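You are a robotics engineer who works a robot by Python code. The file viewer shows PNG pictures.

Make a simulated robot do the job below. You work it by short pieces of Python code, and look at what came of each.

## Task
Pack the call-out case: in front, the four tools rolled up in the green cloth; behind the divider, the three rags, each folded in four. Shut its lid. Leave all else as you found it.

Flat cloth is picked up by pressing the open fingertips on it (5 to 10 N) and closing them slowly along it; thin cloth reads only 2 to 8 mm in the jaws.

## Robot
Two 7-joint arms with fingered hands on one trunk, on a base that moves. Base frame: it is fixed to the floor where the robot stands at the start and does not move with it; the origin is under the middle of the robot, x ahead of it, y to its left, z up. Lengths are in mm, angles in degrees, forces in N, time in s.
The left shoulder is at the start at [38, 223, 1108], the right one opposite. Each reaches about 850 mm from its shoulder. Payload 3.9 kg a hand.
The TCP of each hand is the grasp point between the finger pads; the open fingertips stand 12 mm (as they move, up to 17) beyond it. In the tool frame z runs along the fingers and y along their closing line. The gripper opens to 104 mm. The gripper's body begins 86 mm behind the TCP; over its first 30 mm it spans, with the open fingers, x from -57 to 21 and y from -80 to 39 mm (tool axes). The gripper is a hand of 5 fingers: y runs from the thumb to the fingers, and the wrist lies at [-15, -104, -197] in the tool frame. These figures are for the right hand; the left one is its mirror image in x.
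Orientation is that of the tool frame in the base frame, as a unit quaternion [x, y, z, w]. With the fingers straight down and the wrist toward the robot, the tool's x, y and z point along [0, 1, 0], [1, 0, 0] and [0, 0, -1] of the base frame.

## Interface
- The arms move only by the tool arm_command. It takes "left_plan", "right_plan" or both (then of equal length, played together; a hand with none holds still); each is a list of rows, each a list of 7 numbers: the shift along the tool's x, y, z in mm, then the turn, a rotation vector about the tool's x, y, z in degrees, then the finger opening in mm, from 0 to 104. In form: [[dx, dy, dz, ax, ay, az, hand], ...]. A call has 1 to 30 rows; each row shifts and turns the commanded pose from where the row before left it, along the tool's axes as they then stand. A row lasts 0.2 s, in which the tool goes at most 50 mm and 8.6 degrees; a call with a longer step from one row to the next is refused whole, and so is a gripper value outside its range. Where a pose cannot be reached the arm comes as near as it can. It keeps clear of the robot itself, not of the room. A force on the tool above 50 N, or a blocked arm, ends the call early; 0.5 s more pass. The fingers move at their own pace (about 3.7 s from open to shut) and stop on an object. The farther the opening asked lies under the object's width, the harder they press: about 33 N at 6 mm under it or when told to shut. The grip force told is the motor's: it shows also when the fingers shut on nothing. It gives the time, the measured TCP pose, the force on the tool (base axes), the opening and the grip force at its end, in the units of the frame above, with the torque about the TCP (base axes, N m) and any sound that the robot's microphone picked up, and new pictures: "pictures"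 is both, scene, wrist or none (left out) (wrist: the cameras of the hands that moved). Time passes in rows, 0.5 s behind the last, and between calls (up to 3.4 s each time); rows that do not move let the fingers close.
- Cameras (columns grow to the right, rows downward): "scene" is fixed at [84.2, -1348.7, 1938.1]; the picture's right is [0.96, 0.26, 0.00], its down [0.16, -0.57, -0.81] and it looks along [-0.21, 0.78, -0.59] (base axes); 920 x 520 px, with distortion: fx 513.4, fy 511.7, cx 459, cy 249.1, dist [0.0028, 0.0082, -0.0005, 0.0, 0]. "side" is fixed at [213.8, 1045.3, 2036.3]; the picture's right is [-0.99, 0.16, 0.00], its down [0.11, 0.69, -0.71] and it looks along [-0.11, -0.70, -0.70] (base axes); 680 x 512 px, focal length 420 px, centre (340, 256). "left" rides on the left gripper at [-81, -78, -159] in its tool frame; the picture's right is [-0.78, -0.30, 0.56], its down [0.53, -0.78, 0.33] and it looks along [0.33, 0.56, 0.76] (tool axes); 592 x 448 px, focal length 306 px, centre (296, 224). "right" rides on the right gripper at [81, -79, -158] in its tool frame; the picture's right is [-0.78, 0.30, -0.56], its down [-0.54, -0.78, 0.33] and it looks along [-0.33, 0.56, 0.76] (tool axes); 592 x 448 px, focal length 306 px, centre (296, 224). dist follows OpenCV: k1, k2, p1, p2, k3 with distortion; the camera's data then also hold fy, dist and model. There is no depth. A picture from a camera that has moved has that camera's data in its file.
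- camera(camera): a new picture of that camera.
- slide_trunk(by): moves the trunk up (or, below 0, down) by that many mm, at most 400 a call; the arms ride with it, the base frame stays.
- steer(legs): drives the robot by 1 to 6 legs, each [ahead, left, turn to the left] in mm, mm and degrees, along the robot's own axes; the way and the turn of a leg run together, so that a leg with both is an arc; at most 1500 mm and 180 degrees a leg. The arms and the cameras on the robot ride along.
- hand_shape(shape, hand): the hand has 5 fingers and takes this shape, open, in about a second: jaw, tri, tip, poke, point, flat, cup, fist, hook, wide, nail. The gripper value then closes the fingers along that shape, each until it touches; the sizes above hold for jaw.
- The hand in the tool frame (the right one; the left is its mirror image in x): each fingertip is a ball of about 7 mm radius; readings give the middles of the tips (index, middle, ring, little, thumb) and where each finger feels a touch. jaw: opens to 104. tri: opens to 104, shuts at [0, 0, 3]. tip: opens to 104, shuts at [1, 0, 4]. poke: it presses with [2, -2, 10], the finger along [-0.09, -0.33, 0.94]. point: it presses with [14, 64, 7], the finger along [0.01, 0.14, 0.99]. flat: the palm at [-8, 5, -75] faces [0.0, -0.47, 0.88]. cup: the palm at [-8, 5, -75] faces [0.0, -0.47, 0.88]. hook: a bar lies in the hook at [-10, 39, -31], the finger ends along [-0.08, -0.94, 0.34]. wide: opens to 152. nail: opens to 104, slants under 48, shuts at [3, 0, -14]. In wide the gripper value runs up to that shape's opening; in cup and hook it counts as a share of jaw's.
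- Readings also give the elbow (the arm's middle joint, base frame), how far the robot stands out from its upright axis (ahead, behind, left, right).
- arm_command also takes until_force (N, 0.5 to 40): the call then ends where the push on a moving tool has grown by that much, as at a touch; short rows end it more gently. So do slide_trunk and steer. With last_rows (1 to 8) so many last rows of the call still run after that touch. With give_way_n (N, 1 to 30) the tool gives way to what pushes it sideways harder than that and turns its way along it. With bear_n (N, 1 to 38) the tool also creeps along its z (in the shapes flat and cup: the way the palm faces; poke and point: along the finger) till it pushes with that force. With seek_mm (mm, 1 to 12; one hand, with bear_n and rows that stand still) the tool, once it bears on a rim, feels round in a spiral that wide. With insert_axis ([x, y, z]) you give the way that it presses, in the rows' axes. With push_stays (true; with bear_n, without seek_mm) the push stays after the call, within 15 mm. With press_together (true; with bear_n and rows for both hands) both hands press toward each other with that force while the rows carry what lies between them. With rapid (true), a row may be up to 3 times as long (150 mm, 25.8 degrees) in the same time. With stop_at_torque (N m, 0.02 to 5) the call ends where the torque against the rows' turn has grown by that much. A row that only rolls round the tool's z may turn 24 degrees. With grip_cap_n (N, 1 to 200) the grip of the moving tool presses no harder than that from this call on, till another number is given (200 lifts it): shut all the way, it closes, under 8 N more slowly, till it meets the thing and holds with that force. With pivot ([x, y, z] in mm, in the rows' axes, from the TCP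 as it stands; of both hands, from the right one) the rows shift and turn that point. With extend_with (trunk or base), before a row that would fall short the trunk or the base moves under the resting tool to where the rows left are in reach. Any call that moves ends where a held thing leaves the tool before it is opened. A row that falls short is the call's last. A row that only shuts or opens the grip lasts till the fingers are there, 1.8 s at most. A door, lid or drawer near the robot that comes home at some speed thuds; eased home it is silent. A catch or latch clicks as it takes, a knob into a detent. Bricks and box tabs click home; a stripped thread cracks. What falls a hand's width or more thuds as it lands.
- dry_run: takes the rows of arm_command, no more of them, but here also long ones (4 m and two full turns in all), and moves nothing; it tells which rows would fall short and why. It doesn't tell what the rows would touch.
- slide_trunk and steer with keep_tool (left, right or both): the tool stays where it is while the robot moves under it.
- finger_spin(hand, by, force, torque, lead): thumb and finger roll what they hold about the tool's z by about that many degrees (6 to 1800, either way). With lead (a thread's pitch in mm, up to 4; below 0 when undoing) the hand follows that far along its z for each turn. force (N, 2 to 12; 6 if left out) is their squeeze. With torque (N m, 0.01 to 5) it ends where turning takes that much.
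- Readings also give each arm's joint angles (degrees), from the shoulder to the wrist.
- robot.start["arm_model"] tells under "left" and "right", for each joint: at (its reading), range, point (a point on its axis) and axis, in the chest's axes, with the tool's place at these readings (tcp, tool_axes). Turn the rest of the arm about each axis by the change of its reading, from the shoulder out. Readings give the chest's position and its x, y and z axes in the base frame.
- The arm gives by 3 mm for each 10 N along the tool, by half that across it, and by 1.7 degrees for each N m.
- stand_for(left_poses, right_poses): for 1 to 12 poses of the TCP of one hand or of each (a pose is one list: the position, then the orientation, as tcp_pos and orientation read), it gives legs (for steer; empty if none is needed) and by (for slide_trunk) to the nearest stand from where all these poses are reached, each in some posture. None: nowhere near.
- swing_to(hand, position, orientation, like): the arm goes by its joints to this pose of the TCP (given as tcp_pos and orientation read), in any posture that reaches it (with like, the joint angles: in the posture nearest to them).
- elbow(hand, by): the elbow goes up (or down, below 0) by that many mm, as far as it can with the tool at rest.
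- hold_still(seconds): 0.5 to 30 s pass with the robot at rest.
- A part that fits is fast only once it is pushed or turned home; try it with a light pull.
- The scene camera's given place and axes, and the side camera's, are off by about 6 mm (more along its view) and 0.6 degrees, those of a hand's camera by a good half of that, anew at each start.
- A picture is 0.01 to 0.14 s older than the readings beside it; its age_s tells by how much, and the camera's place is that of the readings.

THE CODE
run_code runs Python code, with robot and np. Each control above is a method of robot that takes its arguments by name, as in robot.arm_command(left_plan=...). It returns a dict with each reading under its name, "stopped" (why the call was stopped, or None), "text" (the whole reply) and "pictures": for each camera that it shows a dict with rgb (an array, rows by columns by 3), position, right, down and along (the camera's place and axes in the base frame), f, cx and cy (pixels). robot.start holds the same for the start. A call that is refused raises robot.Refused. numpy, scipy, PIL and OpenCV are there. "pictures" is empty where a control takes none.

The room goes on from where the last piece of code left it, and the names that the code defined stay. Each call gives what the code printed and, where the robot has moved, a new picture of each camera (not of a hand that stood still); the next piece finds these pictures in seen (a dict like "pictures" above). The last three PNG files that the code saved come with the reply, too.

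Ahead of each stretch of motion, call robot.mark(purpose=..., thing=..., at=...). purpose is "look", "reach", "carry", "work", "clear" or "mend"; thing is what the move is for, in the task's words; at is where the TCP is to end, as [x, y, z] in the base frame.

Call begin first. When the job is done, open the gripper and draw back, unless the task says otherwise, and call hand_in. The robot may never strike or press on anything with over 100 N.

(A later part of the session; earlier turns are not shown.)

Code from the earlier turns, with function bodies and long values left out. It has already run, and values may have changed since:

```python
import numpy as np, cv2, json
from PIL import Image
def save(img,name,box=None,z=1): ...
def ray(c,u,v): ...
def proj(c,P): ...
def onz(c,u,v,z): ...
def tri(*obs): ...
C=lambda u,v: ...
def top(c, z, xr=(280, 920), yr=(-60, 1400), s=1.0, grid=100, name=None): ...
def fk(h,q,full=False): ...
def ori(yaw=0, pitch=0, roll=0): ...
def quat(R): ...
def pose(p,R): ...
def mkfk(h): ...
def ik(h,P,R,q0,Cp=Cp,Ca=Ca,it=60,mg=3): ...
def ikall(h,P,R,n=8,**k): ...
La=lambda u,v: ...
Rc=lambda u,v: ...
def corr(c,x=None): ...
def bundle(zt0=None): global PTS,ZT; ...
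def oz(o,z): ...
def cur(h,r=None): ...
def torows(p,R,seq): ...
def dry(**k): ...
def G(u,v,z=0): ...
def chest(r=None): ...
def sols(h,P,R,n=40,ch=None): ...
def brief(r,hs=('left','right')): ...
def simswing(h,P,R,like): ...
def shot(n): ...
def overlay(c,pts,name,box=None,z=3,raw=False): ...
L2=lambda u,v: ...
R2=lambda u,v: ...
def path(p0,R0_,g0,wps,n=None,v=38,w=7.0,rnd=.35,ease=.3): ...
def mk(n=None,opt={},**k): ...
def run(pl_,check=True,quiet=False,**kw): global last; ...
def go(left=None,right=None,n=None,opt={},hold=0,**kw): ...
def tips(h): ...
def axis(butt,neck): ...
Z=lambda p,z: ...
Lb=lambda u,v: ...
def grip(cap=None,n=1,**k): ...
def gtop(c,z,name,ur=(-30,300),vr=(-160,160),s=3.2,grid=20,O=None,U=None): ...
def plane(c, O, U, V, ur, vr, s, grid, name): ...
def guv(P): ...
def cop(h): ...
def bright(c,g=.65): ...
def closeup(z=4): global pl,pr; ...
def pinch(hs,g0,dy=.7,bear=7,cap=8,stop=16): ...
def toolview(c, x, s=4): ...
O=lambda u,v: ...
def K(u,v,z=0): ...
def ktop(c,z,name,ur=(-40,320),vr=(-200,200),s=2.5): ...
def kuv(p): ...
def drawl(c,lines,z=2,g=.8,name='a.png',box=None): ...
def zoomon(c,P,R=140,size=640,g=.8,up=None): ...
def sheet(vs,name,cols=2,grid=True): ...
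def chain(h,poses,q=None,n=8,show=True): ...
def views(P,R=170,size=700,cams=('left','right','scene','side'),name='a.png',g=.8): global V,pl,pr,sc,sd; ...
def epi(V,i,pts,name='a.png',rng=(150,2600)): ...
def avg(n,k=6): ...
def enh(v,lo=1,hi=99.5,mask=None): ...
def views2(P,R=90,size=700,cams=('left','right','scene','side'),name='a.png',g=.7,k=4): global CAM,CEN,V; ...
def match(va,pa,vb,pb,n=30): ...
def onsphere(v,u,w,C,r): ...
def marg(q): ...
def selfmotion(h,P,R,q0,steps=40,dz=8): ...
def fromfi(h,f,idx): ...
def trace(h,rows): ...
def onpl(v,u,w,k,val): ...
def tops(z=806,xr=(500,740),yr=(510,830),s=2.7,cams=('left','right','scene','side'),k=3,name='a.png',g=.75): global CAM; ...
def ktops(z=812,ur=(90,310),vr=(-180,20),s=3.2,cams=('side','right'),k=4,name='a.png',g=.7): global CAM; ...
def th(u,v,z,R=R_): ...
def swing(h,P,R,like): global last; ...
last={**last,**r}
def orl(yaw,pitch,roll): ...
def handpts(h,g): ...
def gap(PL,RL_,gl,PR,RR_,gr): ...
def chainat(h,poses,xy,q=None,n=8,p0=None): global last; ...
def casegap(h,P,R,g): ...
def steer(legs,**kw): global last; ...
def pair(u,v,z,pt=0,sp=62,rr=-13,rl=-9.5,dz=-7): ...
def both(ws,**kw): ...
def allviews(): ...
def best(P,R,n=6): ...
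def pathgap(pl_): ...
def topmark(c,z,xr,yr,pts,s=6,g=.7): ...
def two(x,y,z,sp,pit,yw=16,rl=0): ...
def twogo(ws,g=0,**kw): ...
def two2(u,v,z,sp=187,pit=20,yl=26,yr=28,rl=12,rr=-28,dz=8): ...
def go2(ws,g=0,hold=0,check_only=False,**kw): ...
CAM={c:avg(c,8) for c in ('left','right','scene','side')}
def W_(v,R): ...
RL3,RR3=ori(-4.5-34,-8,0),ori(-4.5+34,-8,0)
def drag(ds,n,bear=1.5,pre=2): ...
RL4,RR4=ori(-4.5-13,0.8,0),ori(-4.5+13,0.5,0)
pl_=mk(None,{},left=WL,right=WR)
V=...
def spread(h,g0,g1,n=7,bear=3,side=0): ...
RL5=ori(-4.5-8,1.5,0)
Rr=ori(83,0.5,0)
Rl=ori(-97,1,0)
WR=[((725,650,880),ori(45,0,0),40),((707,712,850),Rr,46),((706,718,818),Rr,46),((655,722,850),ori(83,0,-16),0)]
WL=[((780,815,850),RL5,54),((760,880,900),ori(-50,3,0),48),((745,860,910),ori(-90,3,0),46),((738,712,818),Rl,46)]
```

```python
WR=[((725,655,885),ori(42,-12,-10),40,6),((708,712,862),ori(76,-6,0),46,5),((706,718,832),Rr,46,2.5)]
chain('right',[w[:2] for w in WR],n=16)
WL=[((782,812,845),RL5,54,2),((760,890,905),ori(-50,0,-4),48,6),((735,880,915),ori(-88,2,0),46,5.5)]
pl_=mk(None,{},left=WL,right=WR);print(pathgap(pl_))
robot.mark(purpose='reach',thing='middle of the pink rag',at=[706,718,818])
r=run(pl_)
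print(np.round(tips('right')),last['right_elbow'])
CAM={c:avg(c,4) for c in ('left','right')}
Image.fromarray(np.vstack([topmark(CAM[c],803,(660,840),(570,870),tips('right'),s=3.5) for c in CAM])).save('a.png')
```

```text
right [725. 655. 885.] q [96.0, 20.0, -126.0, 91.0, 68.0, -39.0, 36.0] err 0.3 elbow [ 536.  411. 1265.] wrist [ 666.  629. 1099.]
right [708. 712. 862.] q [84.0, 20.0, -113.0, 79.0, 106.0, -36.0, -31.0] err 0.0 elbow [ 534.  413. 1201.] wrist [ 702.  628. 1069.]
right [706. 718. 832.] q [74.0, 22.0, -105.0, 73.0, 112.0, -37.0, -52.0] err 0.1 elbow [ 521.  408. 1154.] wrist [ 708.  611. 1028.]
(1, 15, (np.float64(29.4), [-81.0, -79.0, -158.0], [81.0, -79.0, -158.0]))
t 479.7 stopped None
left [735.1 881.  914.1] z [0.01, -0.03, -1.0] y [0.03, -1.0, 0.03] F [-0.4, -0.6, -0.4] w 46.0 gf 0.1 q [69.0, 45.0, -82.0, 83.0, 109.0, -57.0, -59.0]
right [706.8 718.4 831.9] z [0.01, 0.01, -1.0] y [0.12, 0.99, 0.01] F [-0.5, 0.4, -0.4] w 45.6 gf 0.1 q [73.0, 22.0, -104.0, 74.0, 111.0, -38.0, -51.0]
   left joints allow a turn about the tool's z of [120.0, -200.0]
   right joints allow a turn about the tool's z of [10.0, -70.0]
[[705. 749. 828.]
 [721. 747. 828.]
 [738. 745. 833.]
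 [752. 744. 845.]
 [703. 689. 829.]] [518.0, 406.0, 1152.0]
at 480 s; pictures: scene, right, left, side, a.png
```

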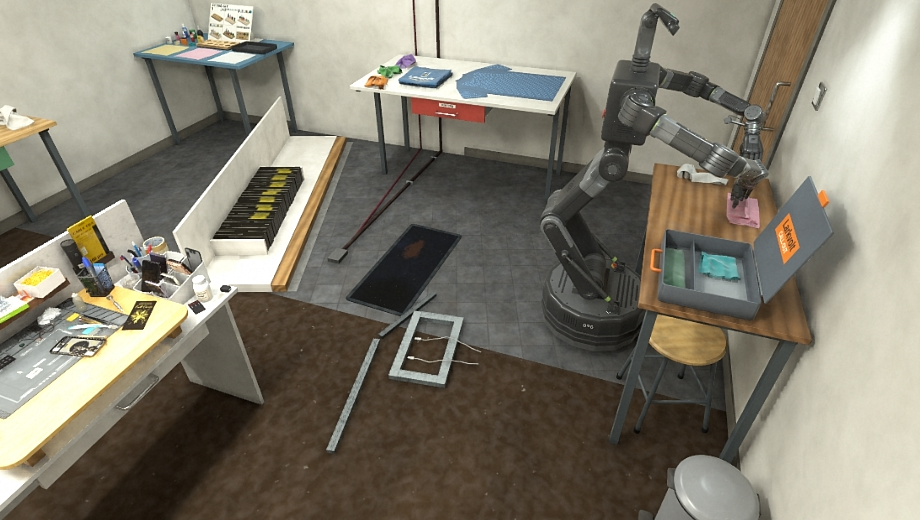

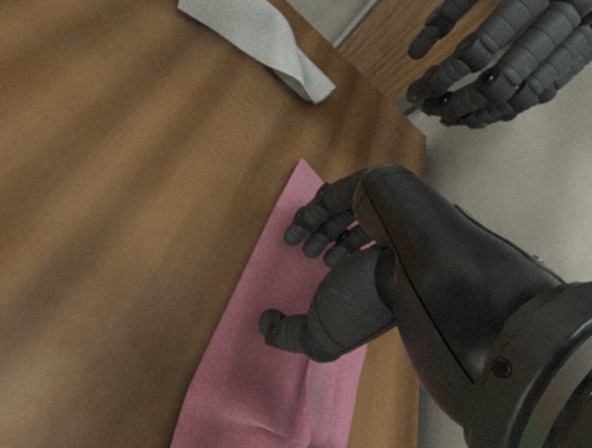

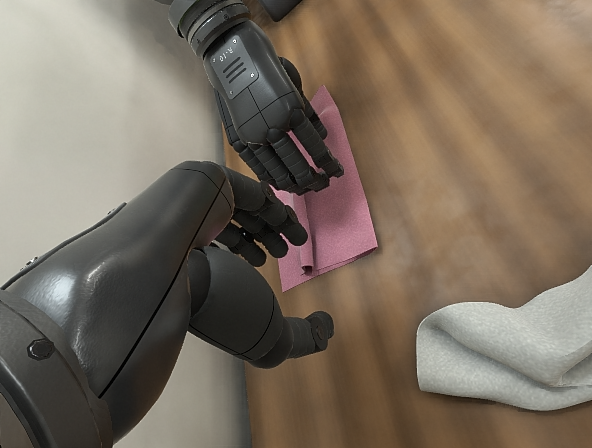

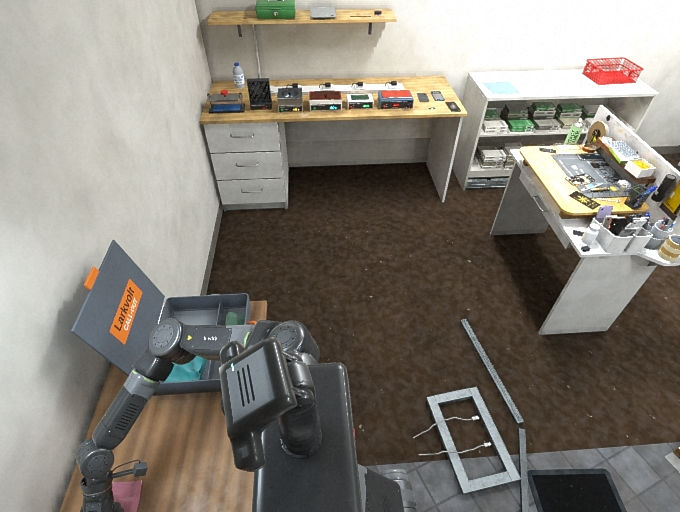

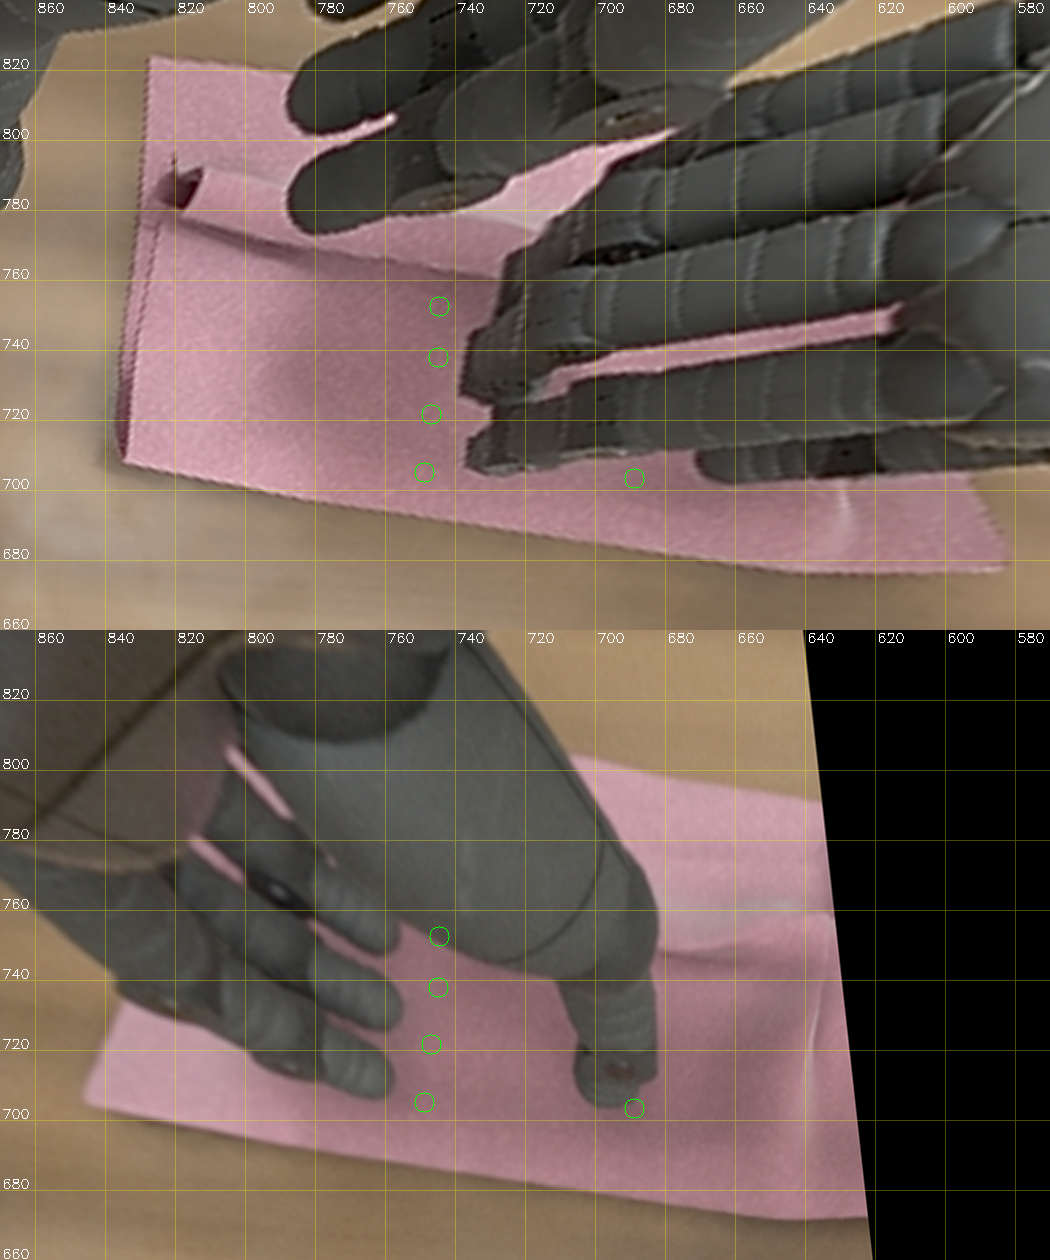

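```python
r=go(right=[((704,718,818),Rr,46)],n=2,quiet=True)
pinch(['right'],46,dy=0,bear=6)
p=cur('right')[0];print(p)
robot.mark(purpose='work',thing='pink rag, second fold',at=[655,722,852])
r=go(right=[(p+[-4,0,16],Rr,0,2.5),((655,722,852),ori(83,0,-14),0,5)],grip_cap_n=10)
views2((715,715,820),R=140,size=700,k=4)
```

```text
t 484.6 stopped None
right [704.5 719.4 811.5] z [-0.0, 0.01, -1.0] y [0.12, 0.99, 0.01] F [-0.7, 1.2, 3.5] w 16.0 gf 8.3 q [70.0, 21.0, -102.0, 71.0, 111.0, -38.0, -54.0]
   right joints allow a turn about the tool's z of [10.0, -60.0]
   left_mean force [-0.36, -0.6, -0.4]
   right_mean force [-0.26, 1.41, 4.55]
right [[6.3, 10.8, 1.9], [-11.2, 14.0, 2.8], [-27.7, 10.8, 0.7], [-42.0, 12.8, -11.9], [1.1, -6.3, -0.3]]
[704.5 719.4 811.5]
t 487.6 stopped None
right [653.6 719.8 849.8] z [0.23, -0.03, -0.97] y [0.13, 0.99, -0.0] F [-0.2, 0.3, -0.5] w 7.2 gf 9.8 q [82.0, 28.0, -116.0, 100.0, 63.0, -24.0, -4.0]
   right joints allow a turn about the tool's z of [150.0, 0.0]
at 488 s; pictures: scene, right, side, a.png
```

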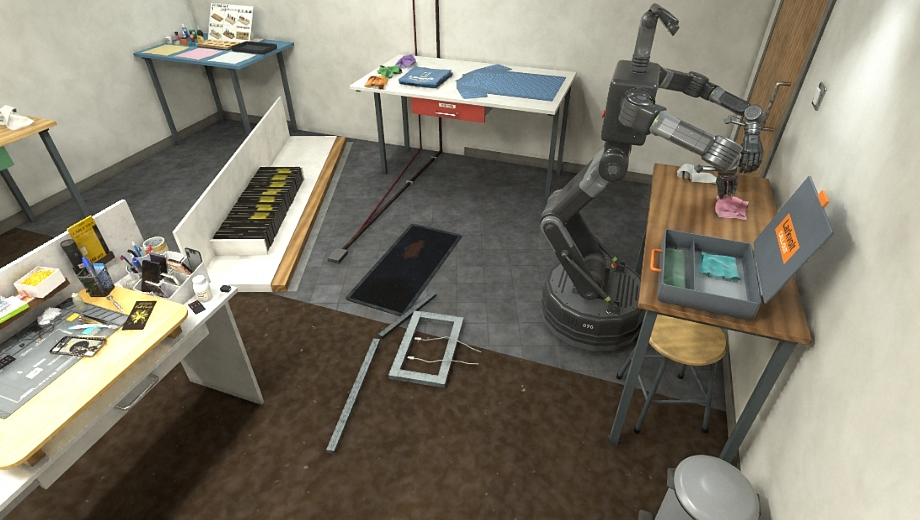

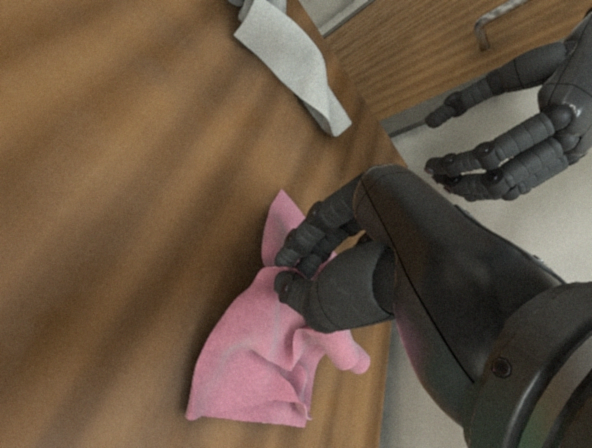

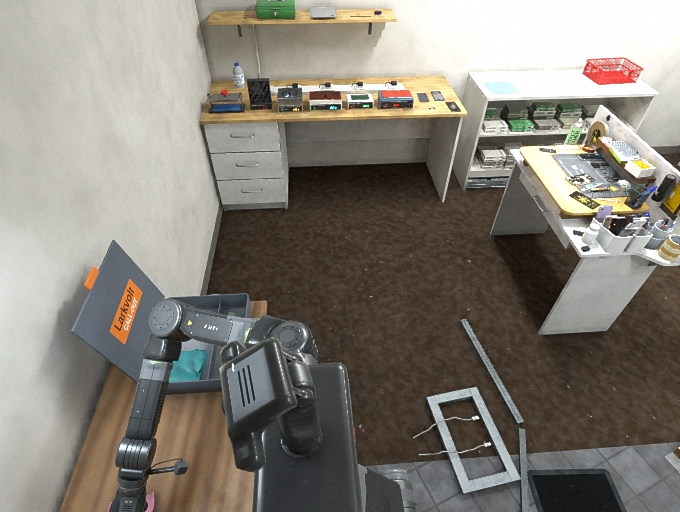

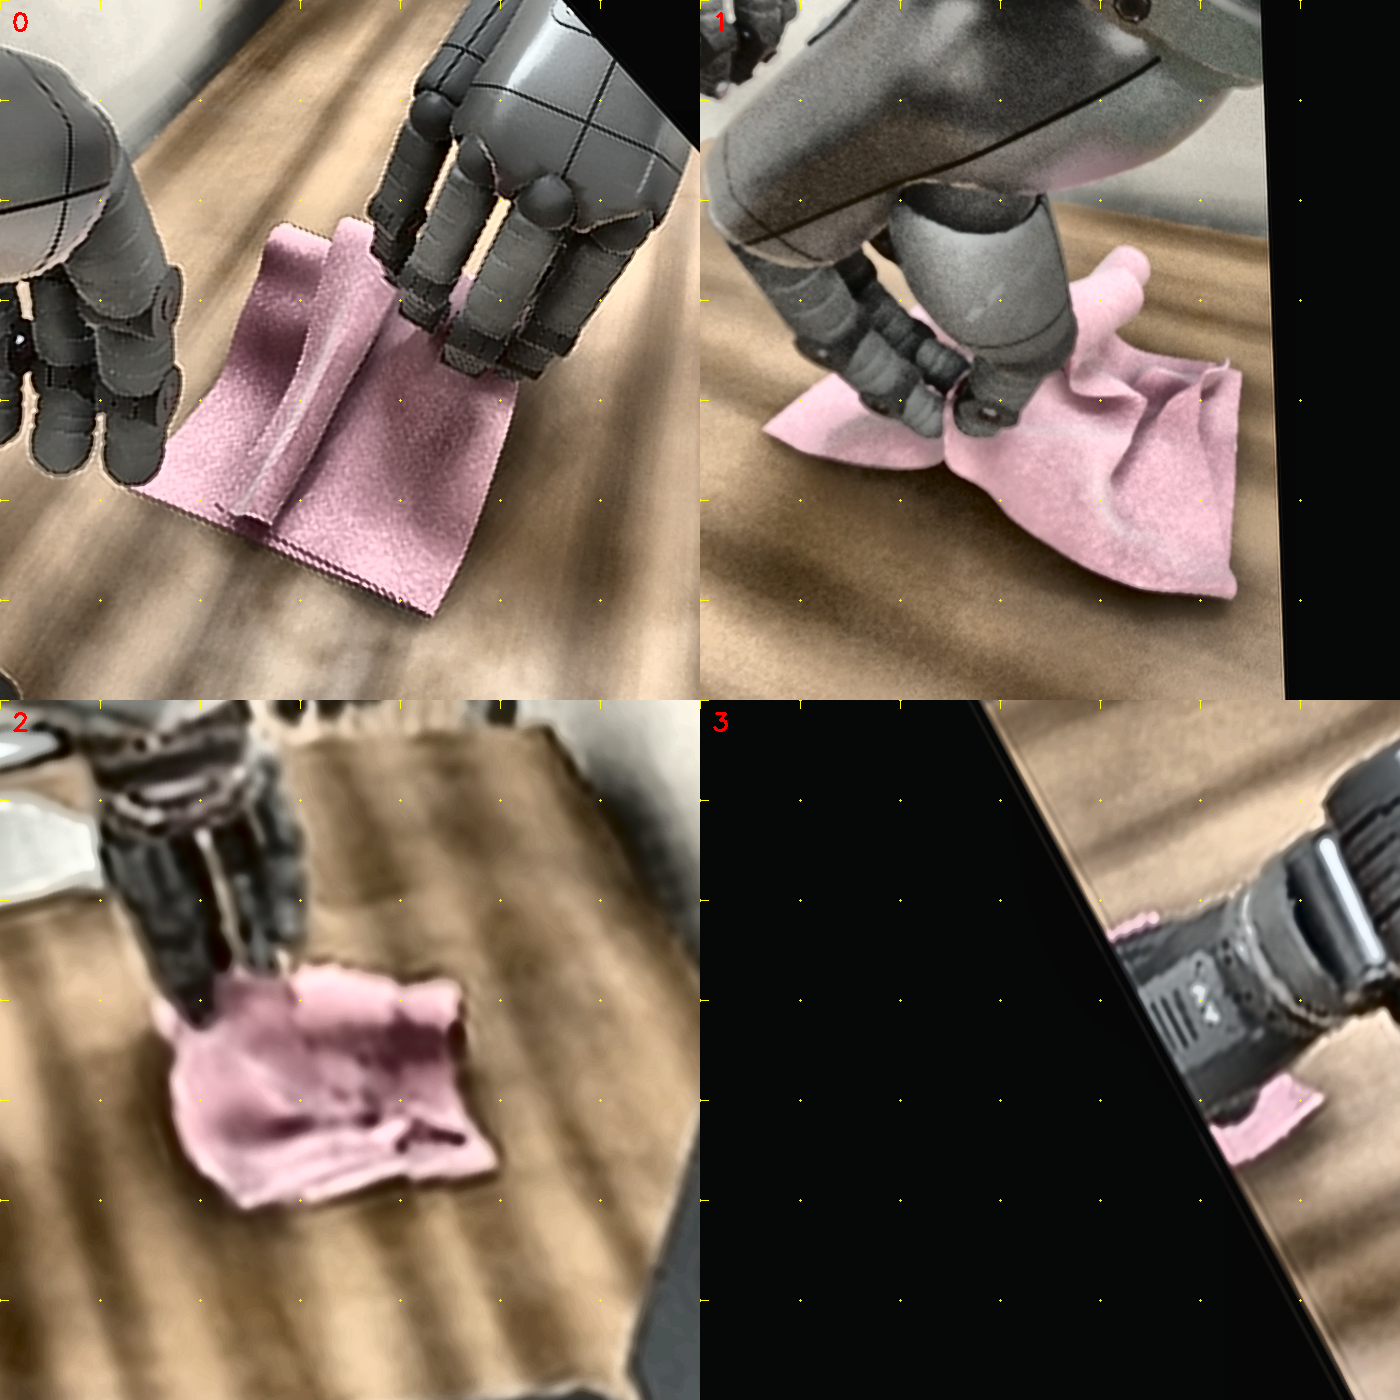

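```python
V=[enh(zoomon(CAM[c],(735,705,835),65,700,.7)) for c in ('left','right','scene')];sheet(V,'a.png')
```

```text
at 488 s; pictures: a.png
```

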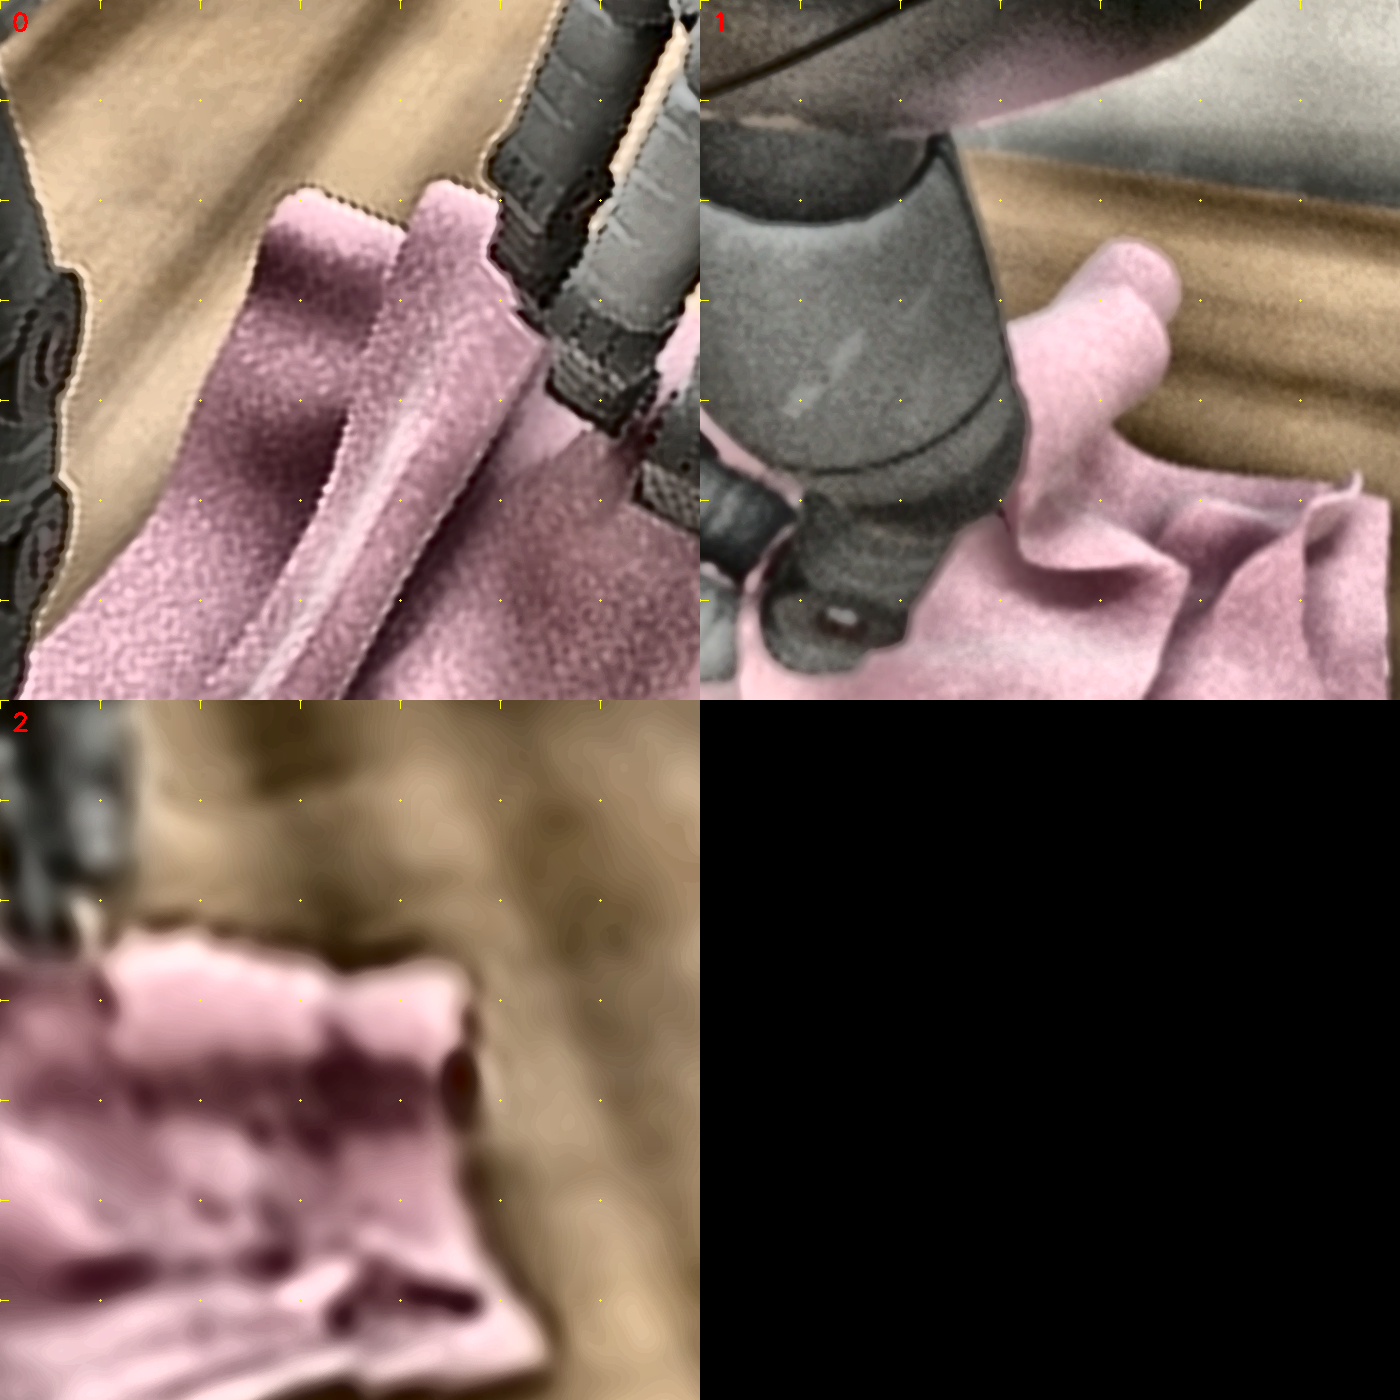

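```python
brief(last) if False else None
print(cur('left'),cur('right'))
```

```text
(array([735.3, 881.4, 913.6]), array([[ 1.,  0.,  0.],
       [ 0., -1., -0.],
       [ 0.,  0., -1.]])) (array([653.6, 719.8, 849.8]), array([[-1. ,  0.1,  0.2],
       [ 0.1,  1. , -0. ],
       [-0.2, -0. , -1. ]]))
at 488 s; pictures: none, as the robot has not moved
```

```python
views2((725,705,835),R=90,size=600,cams=('left','right','scene'),name='a.png',k=4)
Image.fromarray(np.hstack([CAM['left']['rgb'],CAM['right']['rgb']])).save('b.png')
tops(z=806,xr=(560,860),yr=(560,860),s=2.2,cams=('left','right','scene','side'),name='c.png')
```

```text
at 488 s; pictures: a.png, b.png, c.png
```

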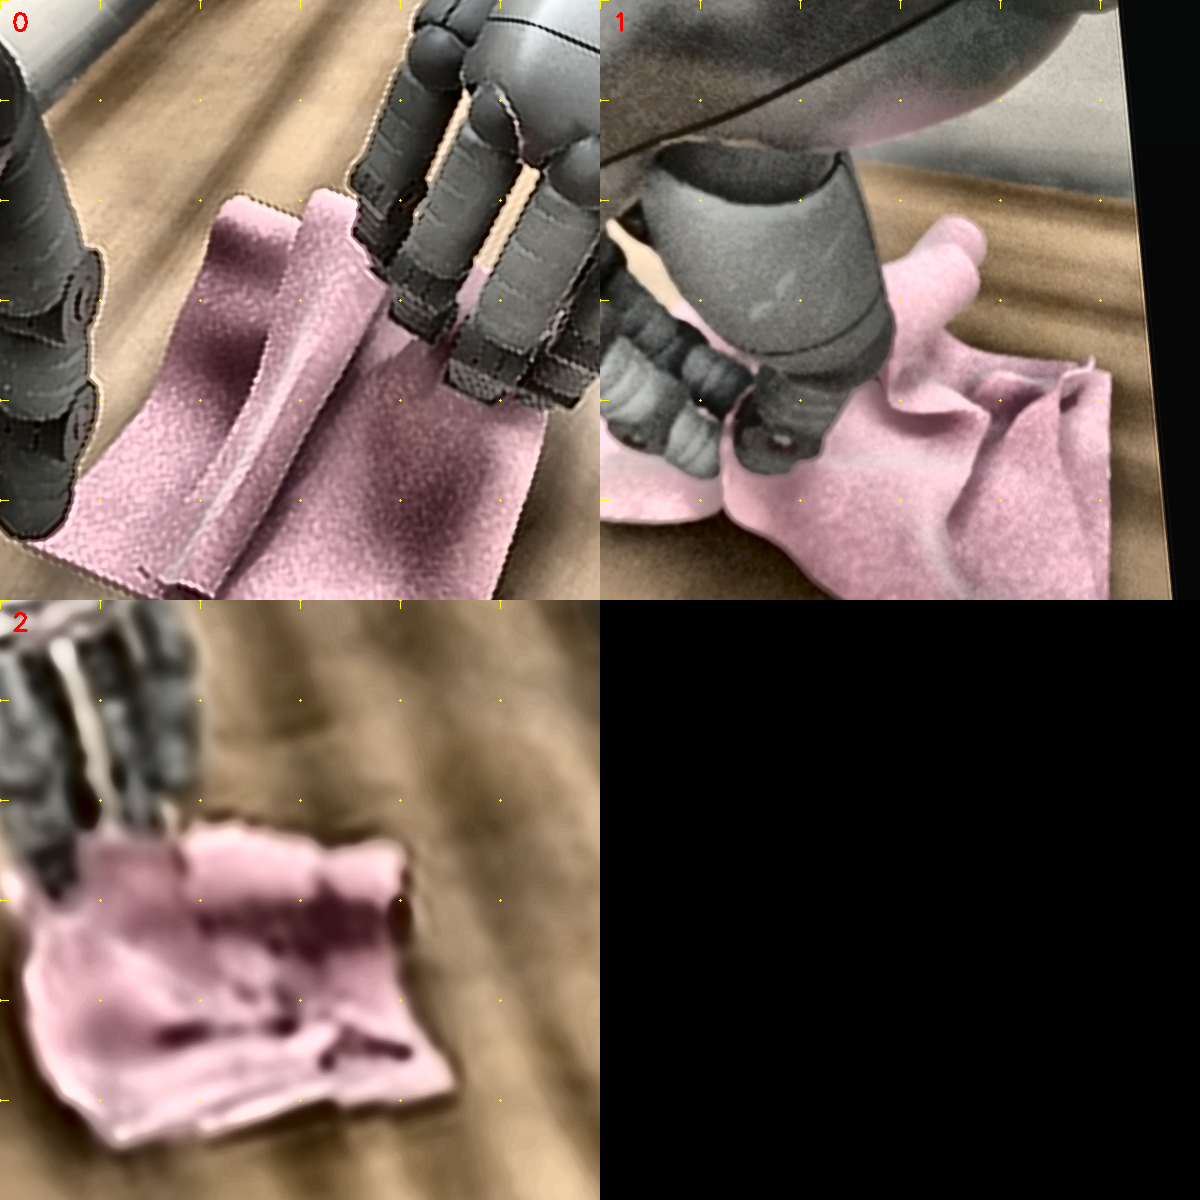

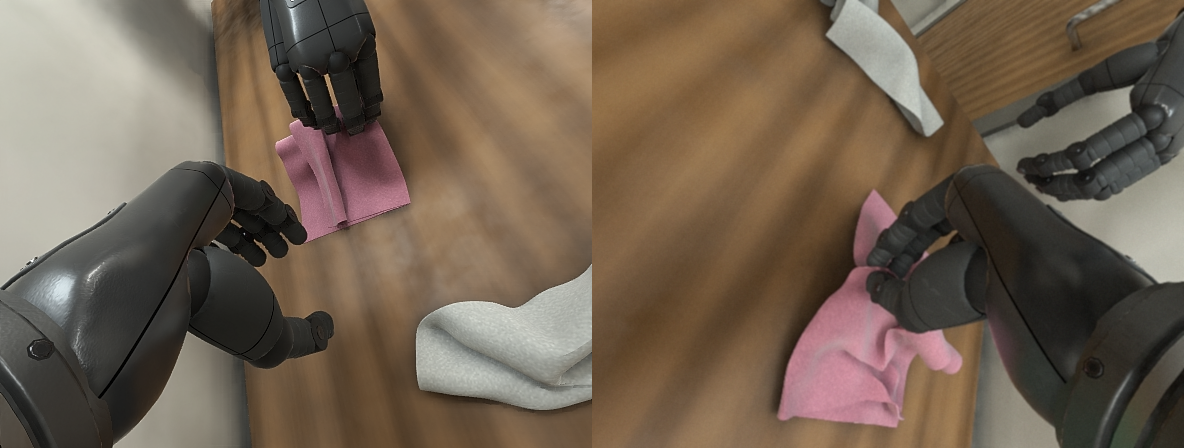

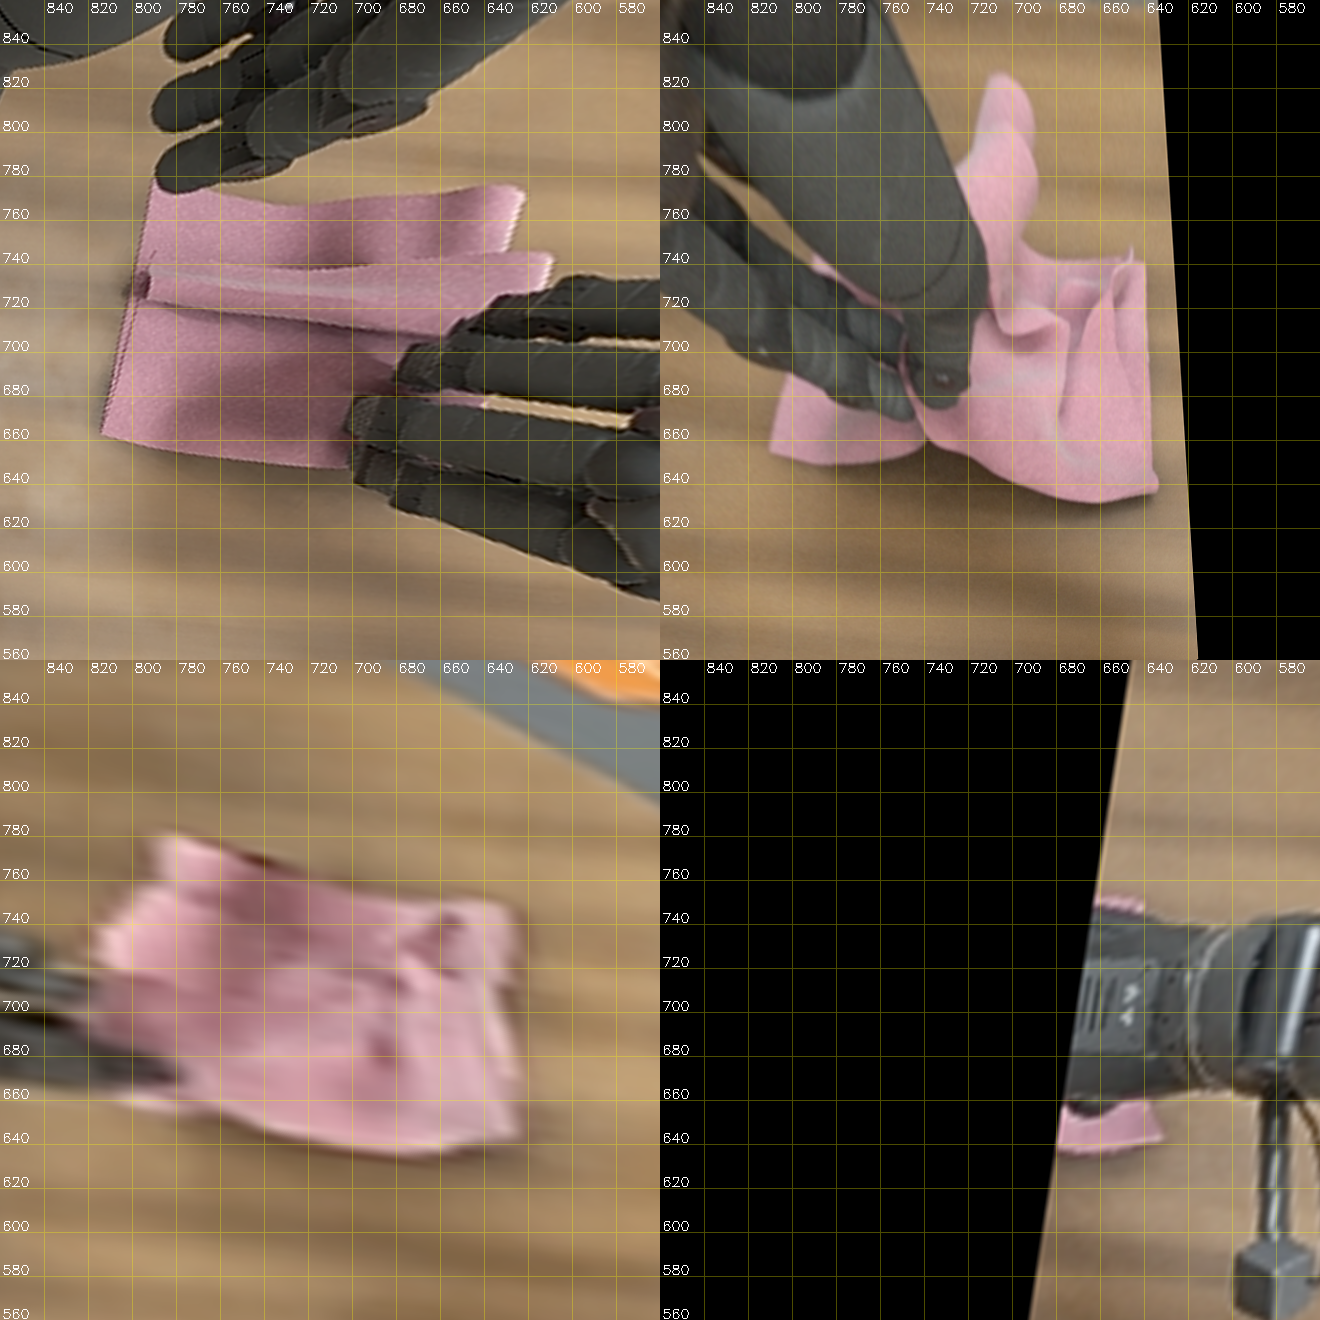

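```python
for nm,a,b,c in (('far top',(238,198),(352,218),(398,245)),('hem top',(325,190),(345,245),(325,243)),('far right side',(222,205),(385,245),(408,285))):
    print(nm,tri((V[0],*a),(V[1],*b)),tri((V[0],*a),(V[1],*b),(V[2],*c)))
print(last['right_fingertips'],last['left_fingertips'])
print(last['right_joint angles'],last['right_elbow'] if 'right_elbow' in last else [k for k in last.keys()])
```

```text
far top (array([746.5, 692.3, 856. ]), [3.2, 3.2]) (array([748.9, 691.7, 855.4]), [2.8, 4.2, 2.6])
hem top (array([720.4, 689.7, 862.5]), [2.9, 2.9]) (array([723.8, 688.7, 861.4]), [3.1, 4.4, 3.8])
far right side (array([755. , 682.3, 843.5]), [4.1, 4.1]) (array([753.2, 683.5, 845.3]), [4.5, 4.3, 1.5])
[[5.7, 9.5, 3.9], [-9.5, 10.8, 3.3], [-27.5, 5.4, -0.2], [-42.0, 8.2, -12.9], [1.2, -4.4, 0.9]] [[-5.8, 30.4, 3.6], [10.9, 30.5, 3.7], [28.2, 31.0, -0.1], [42.9, 33.1, -12.1], [0.1, -30.7, 3.3]]
[81.6, 28.4, -116.0, 100.4, 63.0, -24.0, -4.5] [512.0, 372.0, 1192.0]
at 488 s; pictures: none, as the robot has not moved
```

```python
for yaw,roll in ((-100,-8),(-100,-12),(-97,-10)):
    RL=ori(yaw,3,roll)
    ws=[((748,780,895),ori(-94,2,roll*.7),46),((743,700,882),RL,46),((739,695,847),RL,46)]
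    pl_=mk(None,{},left=ws);print(yaw,roll,len(pl_['left']),pathgap(pl_))
    chain('left',[w[:2] for w in ws])
```

```text
-100 -8 7 (3, 7, (np.float64(28.4), [-6.0, 30.0, 4.0], [-44.0, 19.0, -24.0]))
left [748. 780. 895.] q [70.0, 25.0, -83.0, 63.0, 111.0, -63.0, -62.0] err 0.0 elbow [ 559. 1076. 1141.] wrist [ 790.  889. 1086.]
left [743. 700. 882.] q [70.0, 9.0, -83.0, 47.0, 113.0, -67.0, -68.0] err 0.3 elbow [ 572.  989. 1133.] wrist [ 804.  805. 1069.]
left [739. 695. 847.] q [67.0, 7.0, -83.0, 42.0, 113.0, -66.0, -72.0] err 0.1 elbow [ 565.  973. 1117.] wrist [ 800.  800. 1035.]
-100 -12 7 (3, 7, (np.float64(28.3), [-6.0, 30.0, 4.0], [-44.0, 19.0, -24.0]))
left [748. 780. 895.] q [70.0, 23.0, -83.0, 60.0, 113.0, -66.0, -63.0] err 0.0 elbow [ 562. 1067. 1141.] wrist [ 799.  888. 1084.]
left [743. 700. 882.] q [70.0, 6.0, -82.0, 39.0, 116.0, -72.0, -70.0] err 0.3 elbow [ 572.  967. 1135.] wrist [ 818.  803. 1066.]
left [739. 695. 847.] q [67.0, 2.0, -82.0, 32.0, 116.0, -71.0, -75.0] err 0.1 elbow [ 565.  947. 1120.] wrist [ 813.  798. 1031.]
-97 -10 7 (3, 7, (np.float64(28.8), [-6.0, 30.0, 4.0], [-44.0, 19.0, -24.0]))
left [748. 780. 895.] q [70.0, 24.0, -83.0, 62.0, 112.0, -64.0, -62.0] err 0.0 elbow [ 560. 1072. 1141.] wrist [ 795.  888. 1085.]
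left [743. 700. 882.] q [70.0, 9.0, -83.0, 46.0, 114.0, -67.0, -65.0] err 0.3 elbow [ 572.  989. 1133.] wrist [ 806.  807. 1068.]
left [739. 695. 847.] q [67.0, 7.0, -83.0, 41.0, 114.0, -66.0, -69.0] err 0.1 elbow [ 565.  973. 1116.] wrist [ 801.  802. 1033.]
at 488 s; pictures: none, as the robot has not moved
```

```python
RL=ori(-100,3,-5)
robot.mark(purpose="reach",thing="pink rag",at=[739,695,847])
ws=[((746,780,897),ori(-94,2,-4),46),((741,700,884),RL,46),((739,695,848),RL,46)]
pl_=mk(None,{},left=ws);print(len(pl_['left']),pathgap(pl_))
run(pl_)
views2((735,700,840),R=70,size=600,cams=('left','right','scene'),name='a.png',k=3)
```

```text
7 (3, 7, (np.float64(26.8), [-6.0, 30.0, 4.0], [-44.0, 19.0, -24.0]))
t 489.5 stopped None
left [738.8 693.2 848.5] z [-0.1, -0.04, -0.99] y [-0.17, -0.98, 0.05] F [-0.2, -1.0, -0.2] w 46.4 gf 0.1 q [66.0, 9.0, -82.0, 48.0, 110.0, -63.0, -69.0]
   left joints allow a turn about the tool's z of [20.0, -40.0]
at 490 s; pictures: scene, left, side, a.png
```

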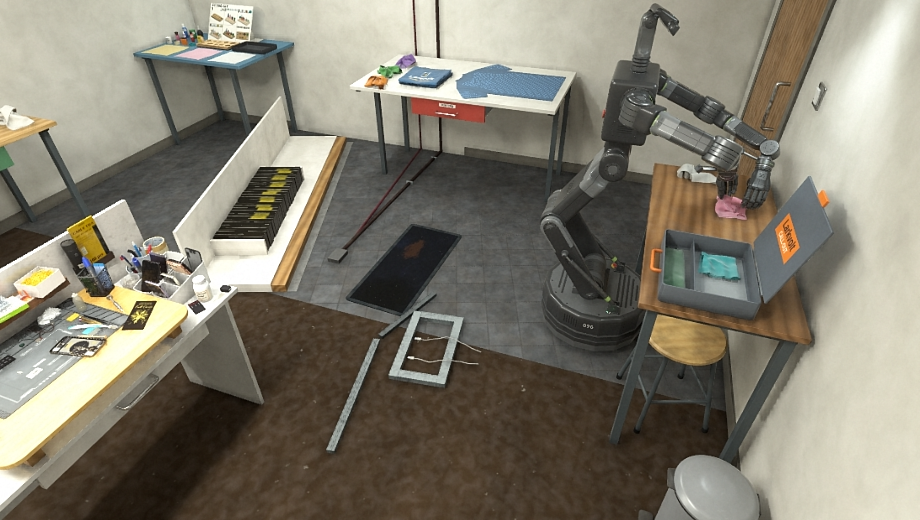

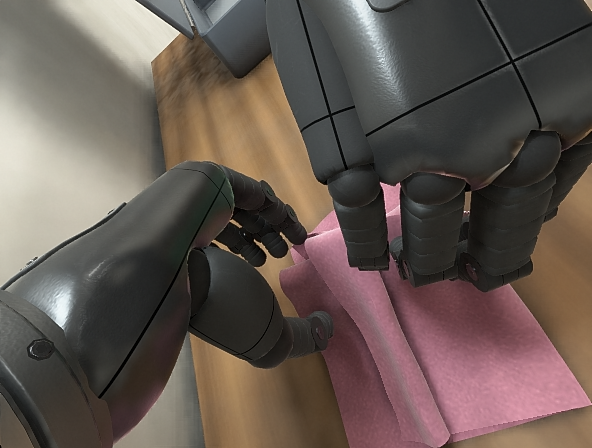

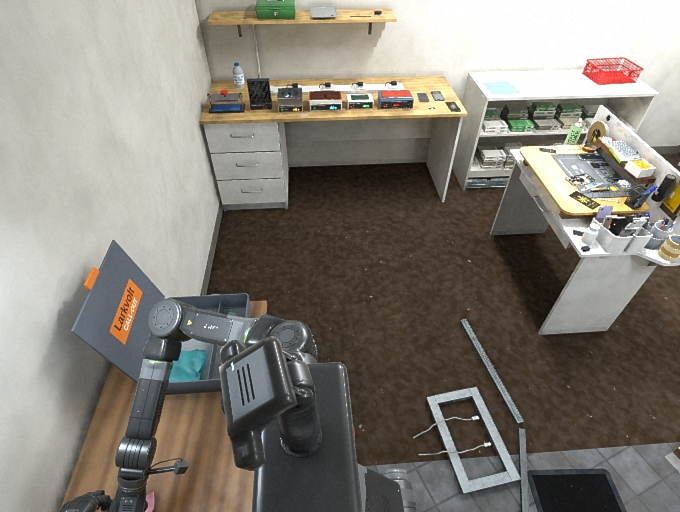

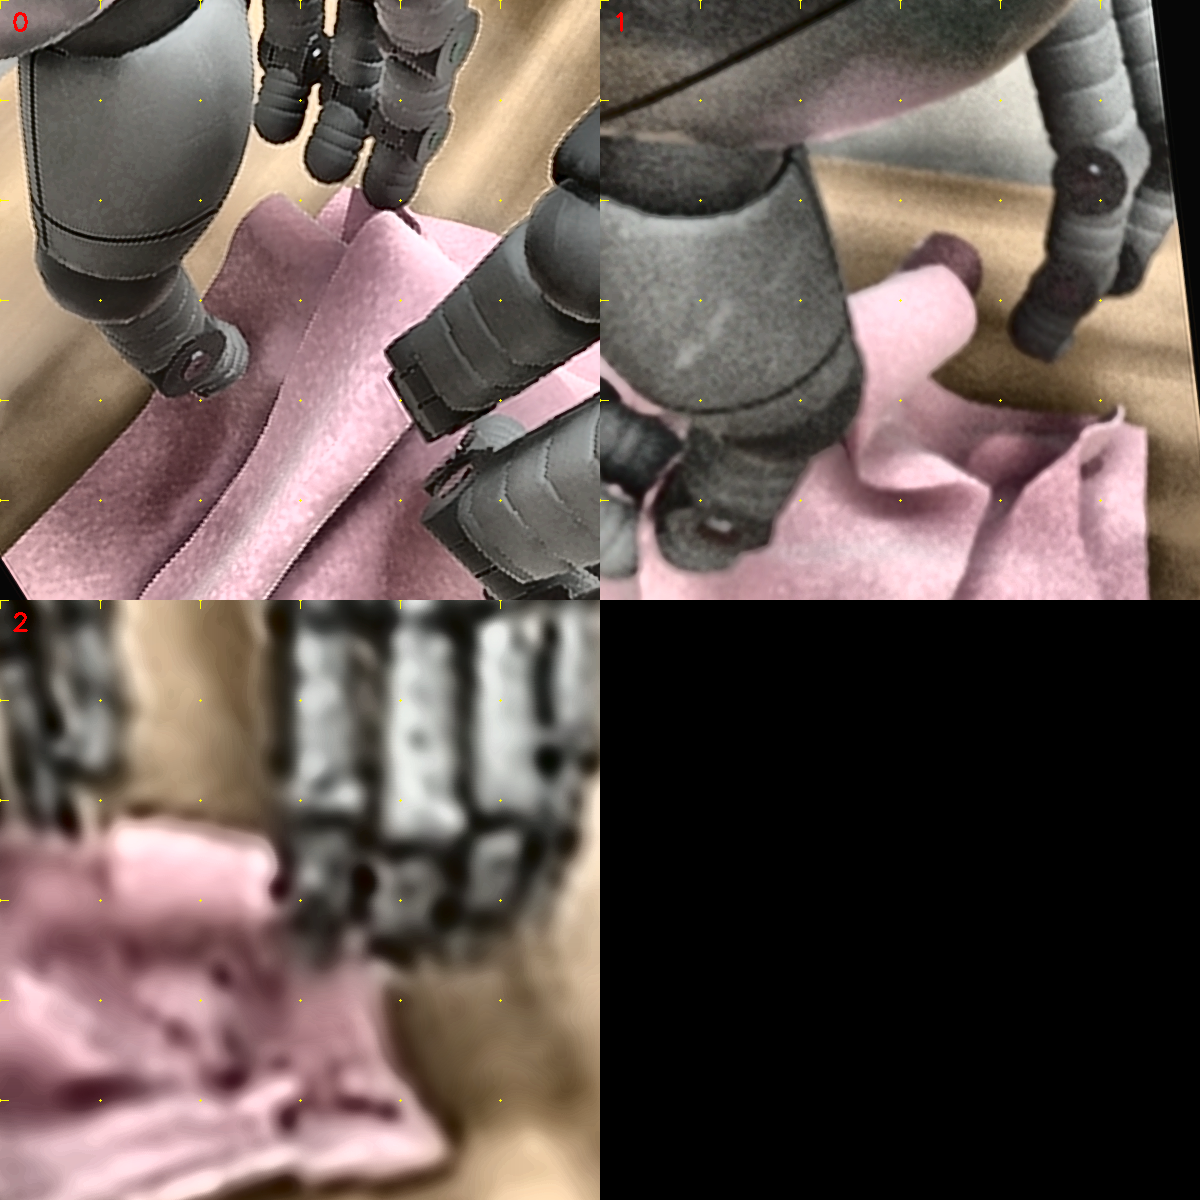

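```python
print(tri((V[0],282,196),(V[1],348,234)),tri((V[0],385,212),(V[1],340,265)))
print(tips('left'))
```

```text
(array([744.7, 688.6, 856. ]), [2.9, 2.9]) (array([720.9, 686.6, 862.2]), [2.5, 2.5])
[[727.6 664.2 847.1]
 [743.9 661.1 845.5]
 [761.2 657.8 847.7]
 [776.4 653.6 858.5]
 [743.8 723.3 843.6]]
at 490 s; pictures: none, as the robot has not moved
```

```python
robot.mark(purpose="reach",thing="pink rag",at=[737,692,843])
go(left=[((737,692,843),RL,36)],quiet=True)
grip(cap=10,n=2,left=0)
print(last['left_fingertips'])
views2((725,700,840),R=80,size=600,cams=('left','right','scene'),name='a.png',k=3)
```

```text
t 492.6 stopped None
left [737.3 692.6 843.1] z [-0.1, -0.04, -0.99] y [-0.17, -0.98, 0.05] F [-0.4, -0.6, -0.3] w 0.0 gf 10.5 q [65.0, 9.0, -82.0, 48.0, 109.0, -62.0, -70.0]
   left joints allow a turn about the tool's z of [20.0, -40.0]
   left_mean force [-0.35, -0.55, -0.31]
   right_mean force [-0.09, 0.53, -0.38]
[[-7.8, 3.8, 3.9], [11.2, 1.9, 3.7], [28.1, 0.0, 0.0], [43.5, 0.9, -11.8], [1.2, -10.1, 3.6]]
at 493 s; pictures: scene, left, side, a.png
```

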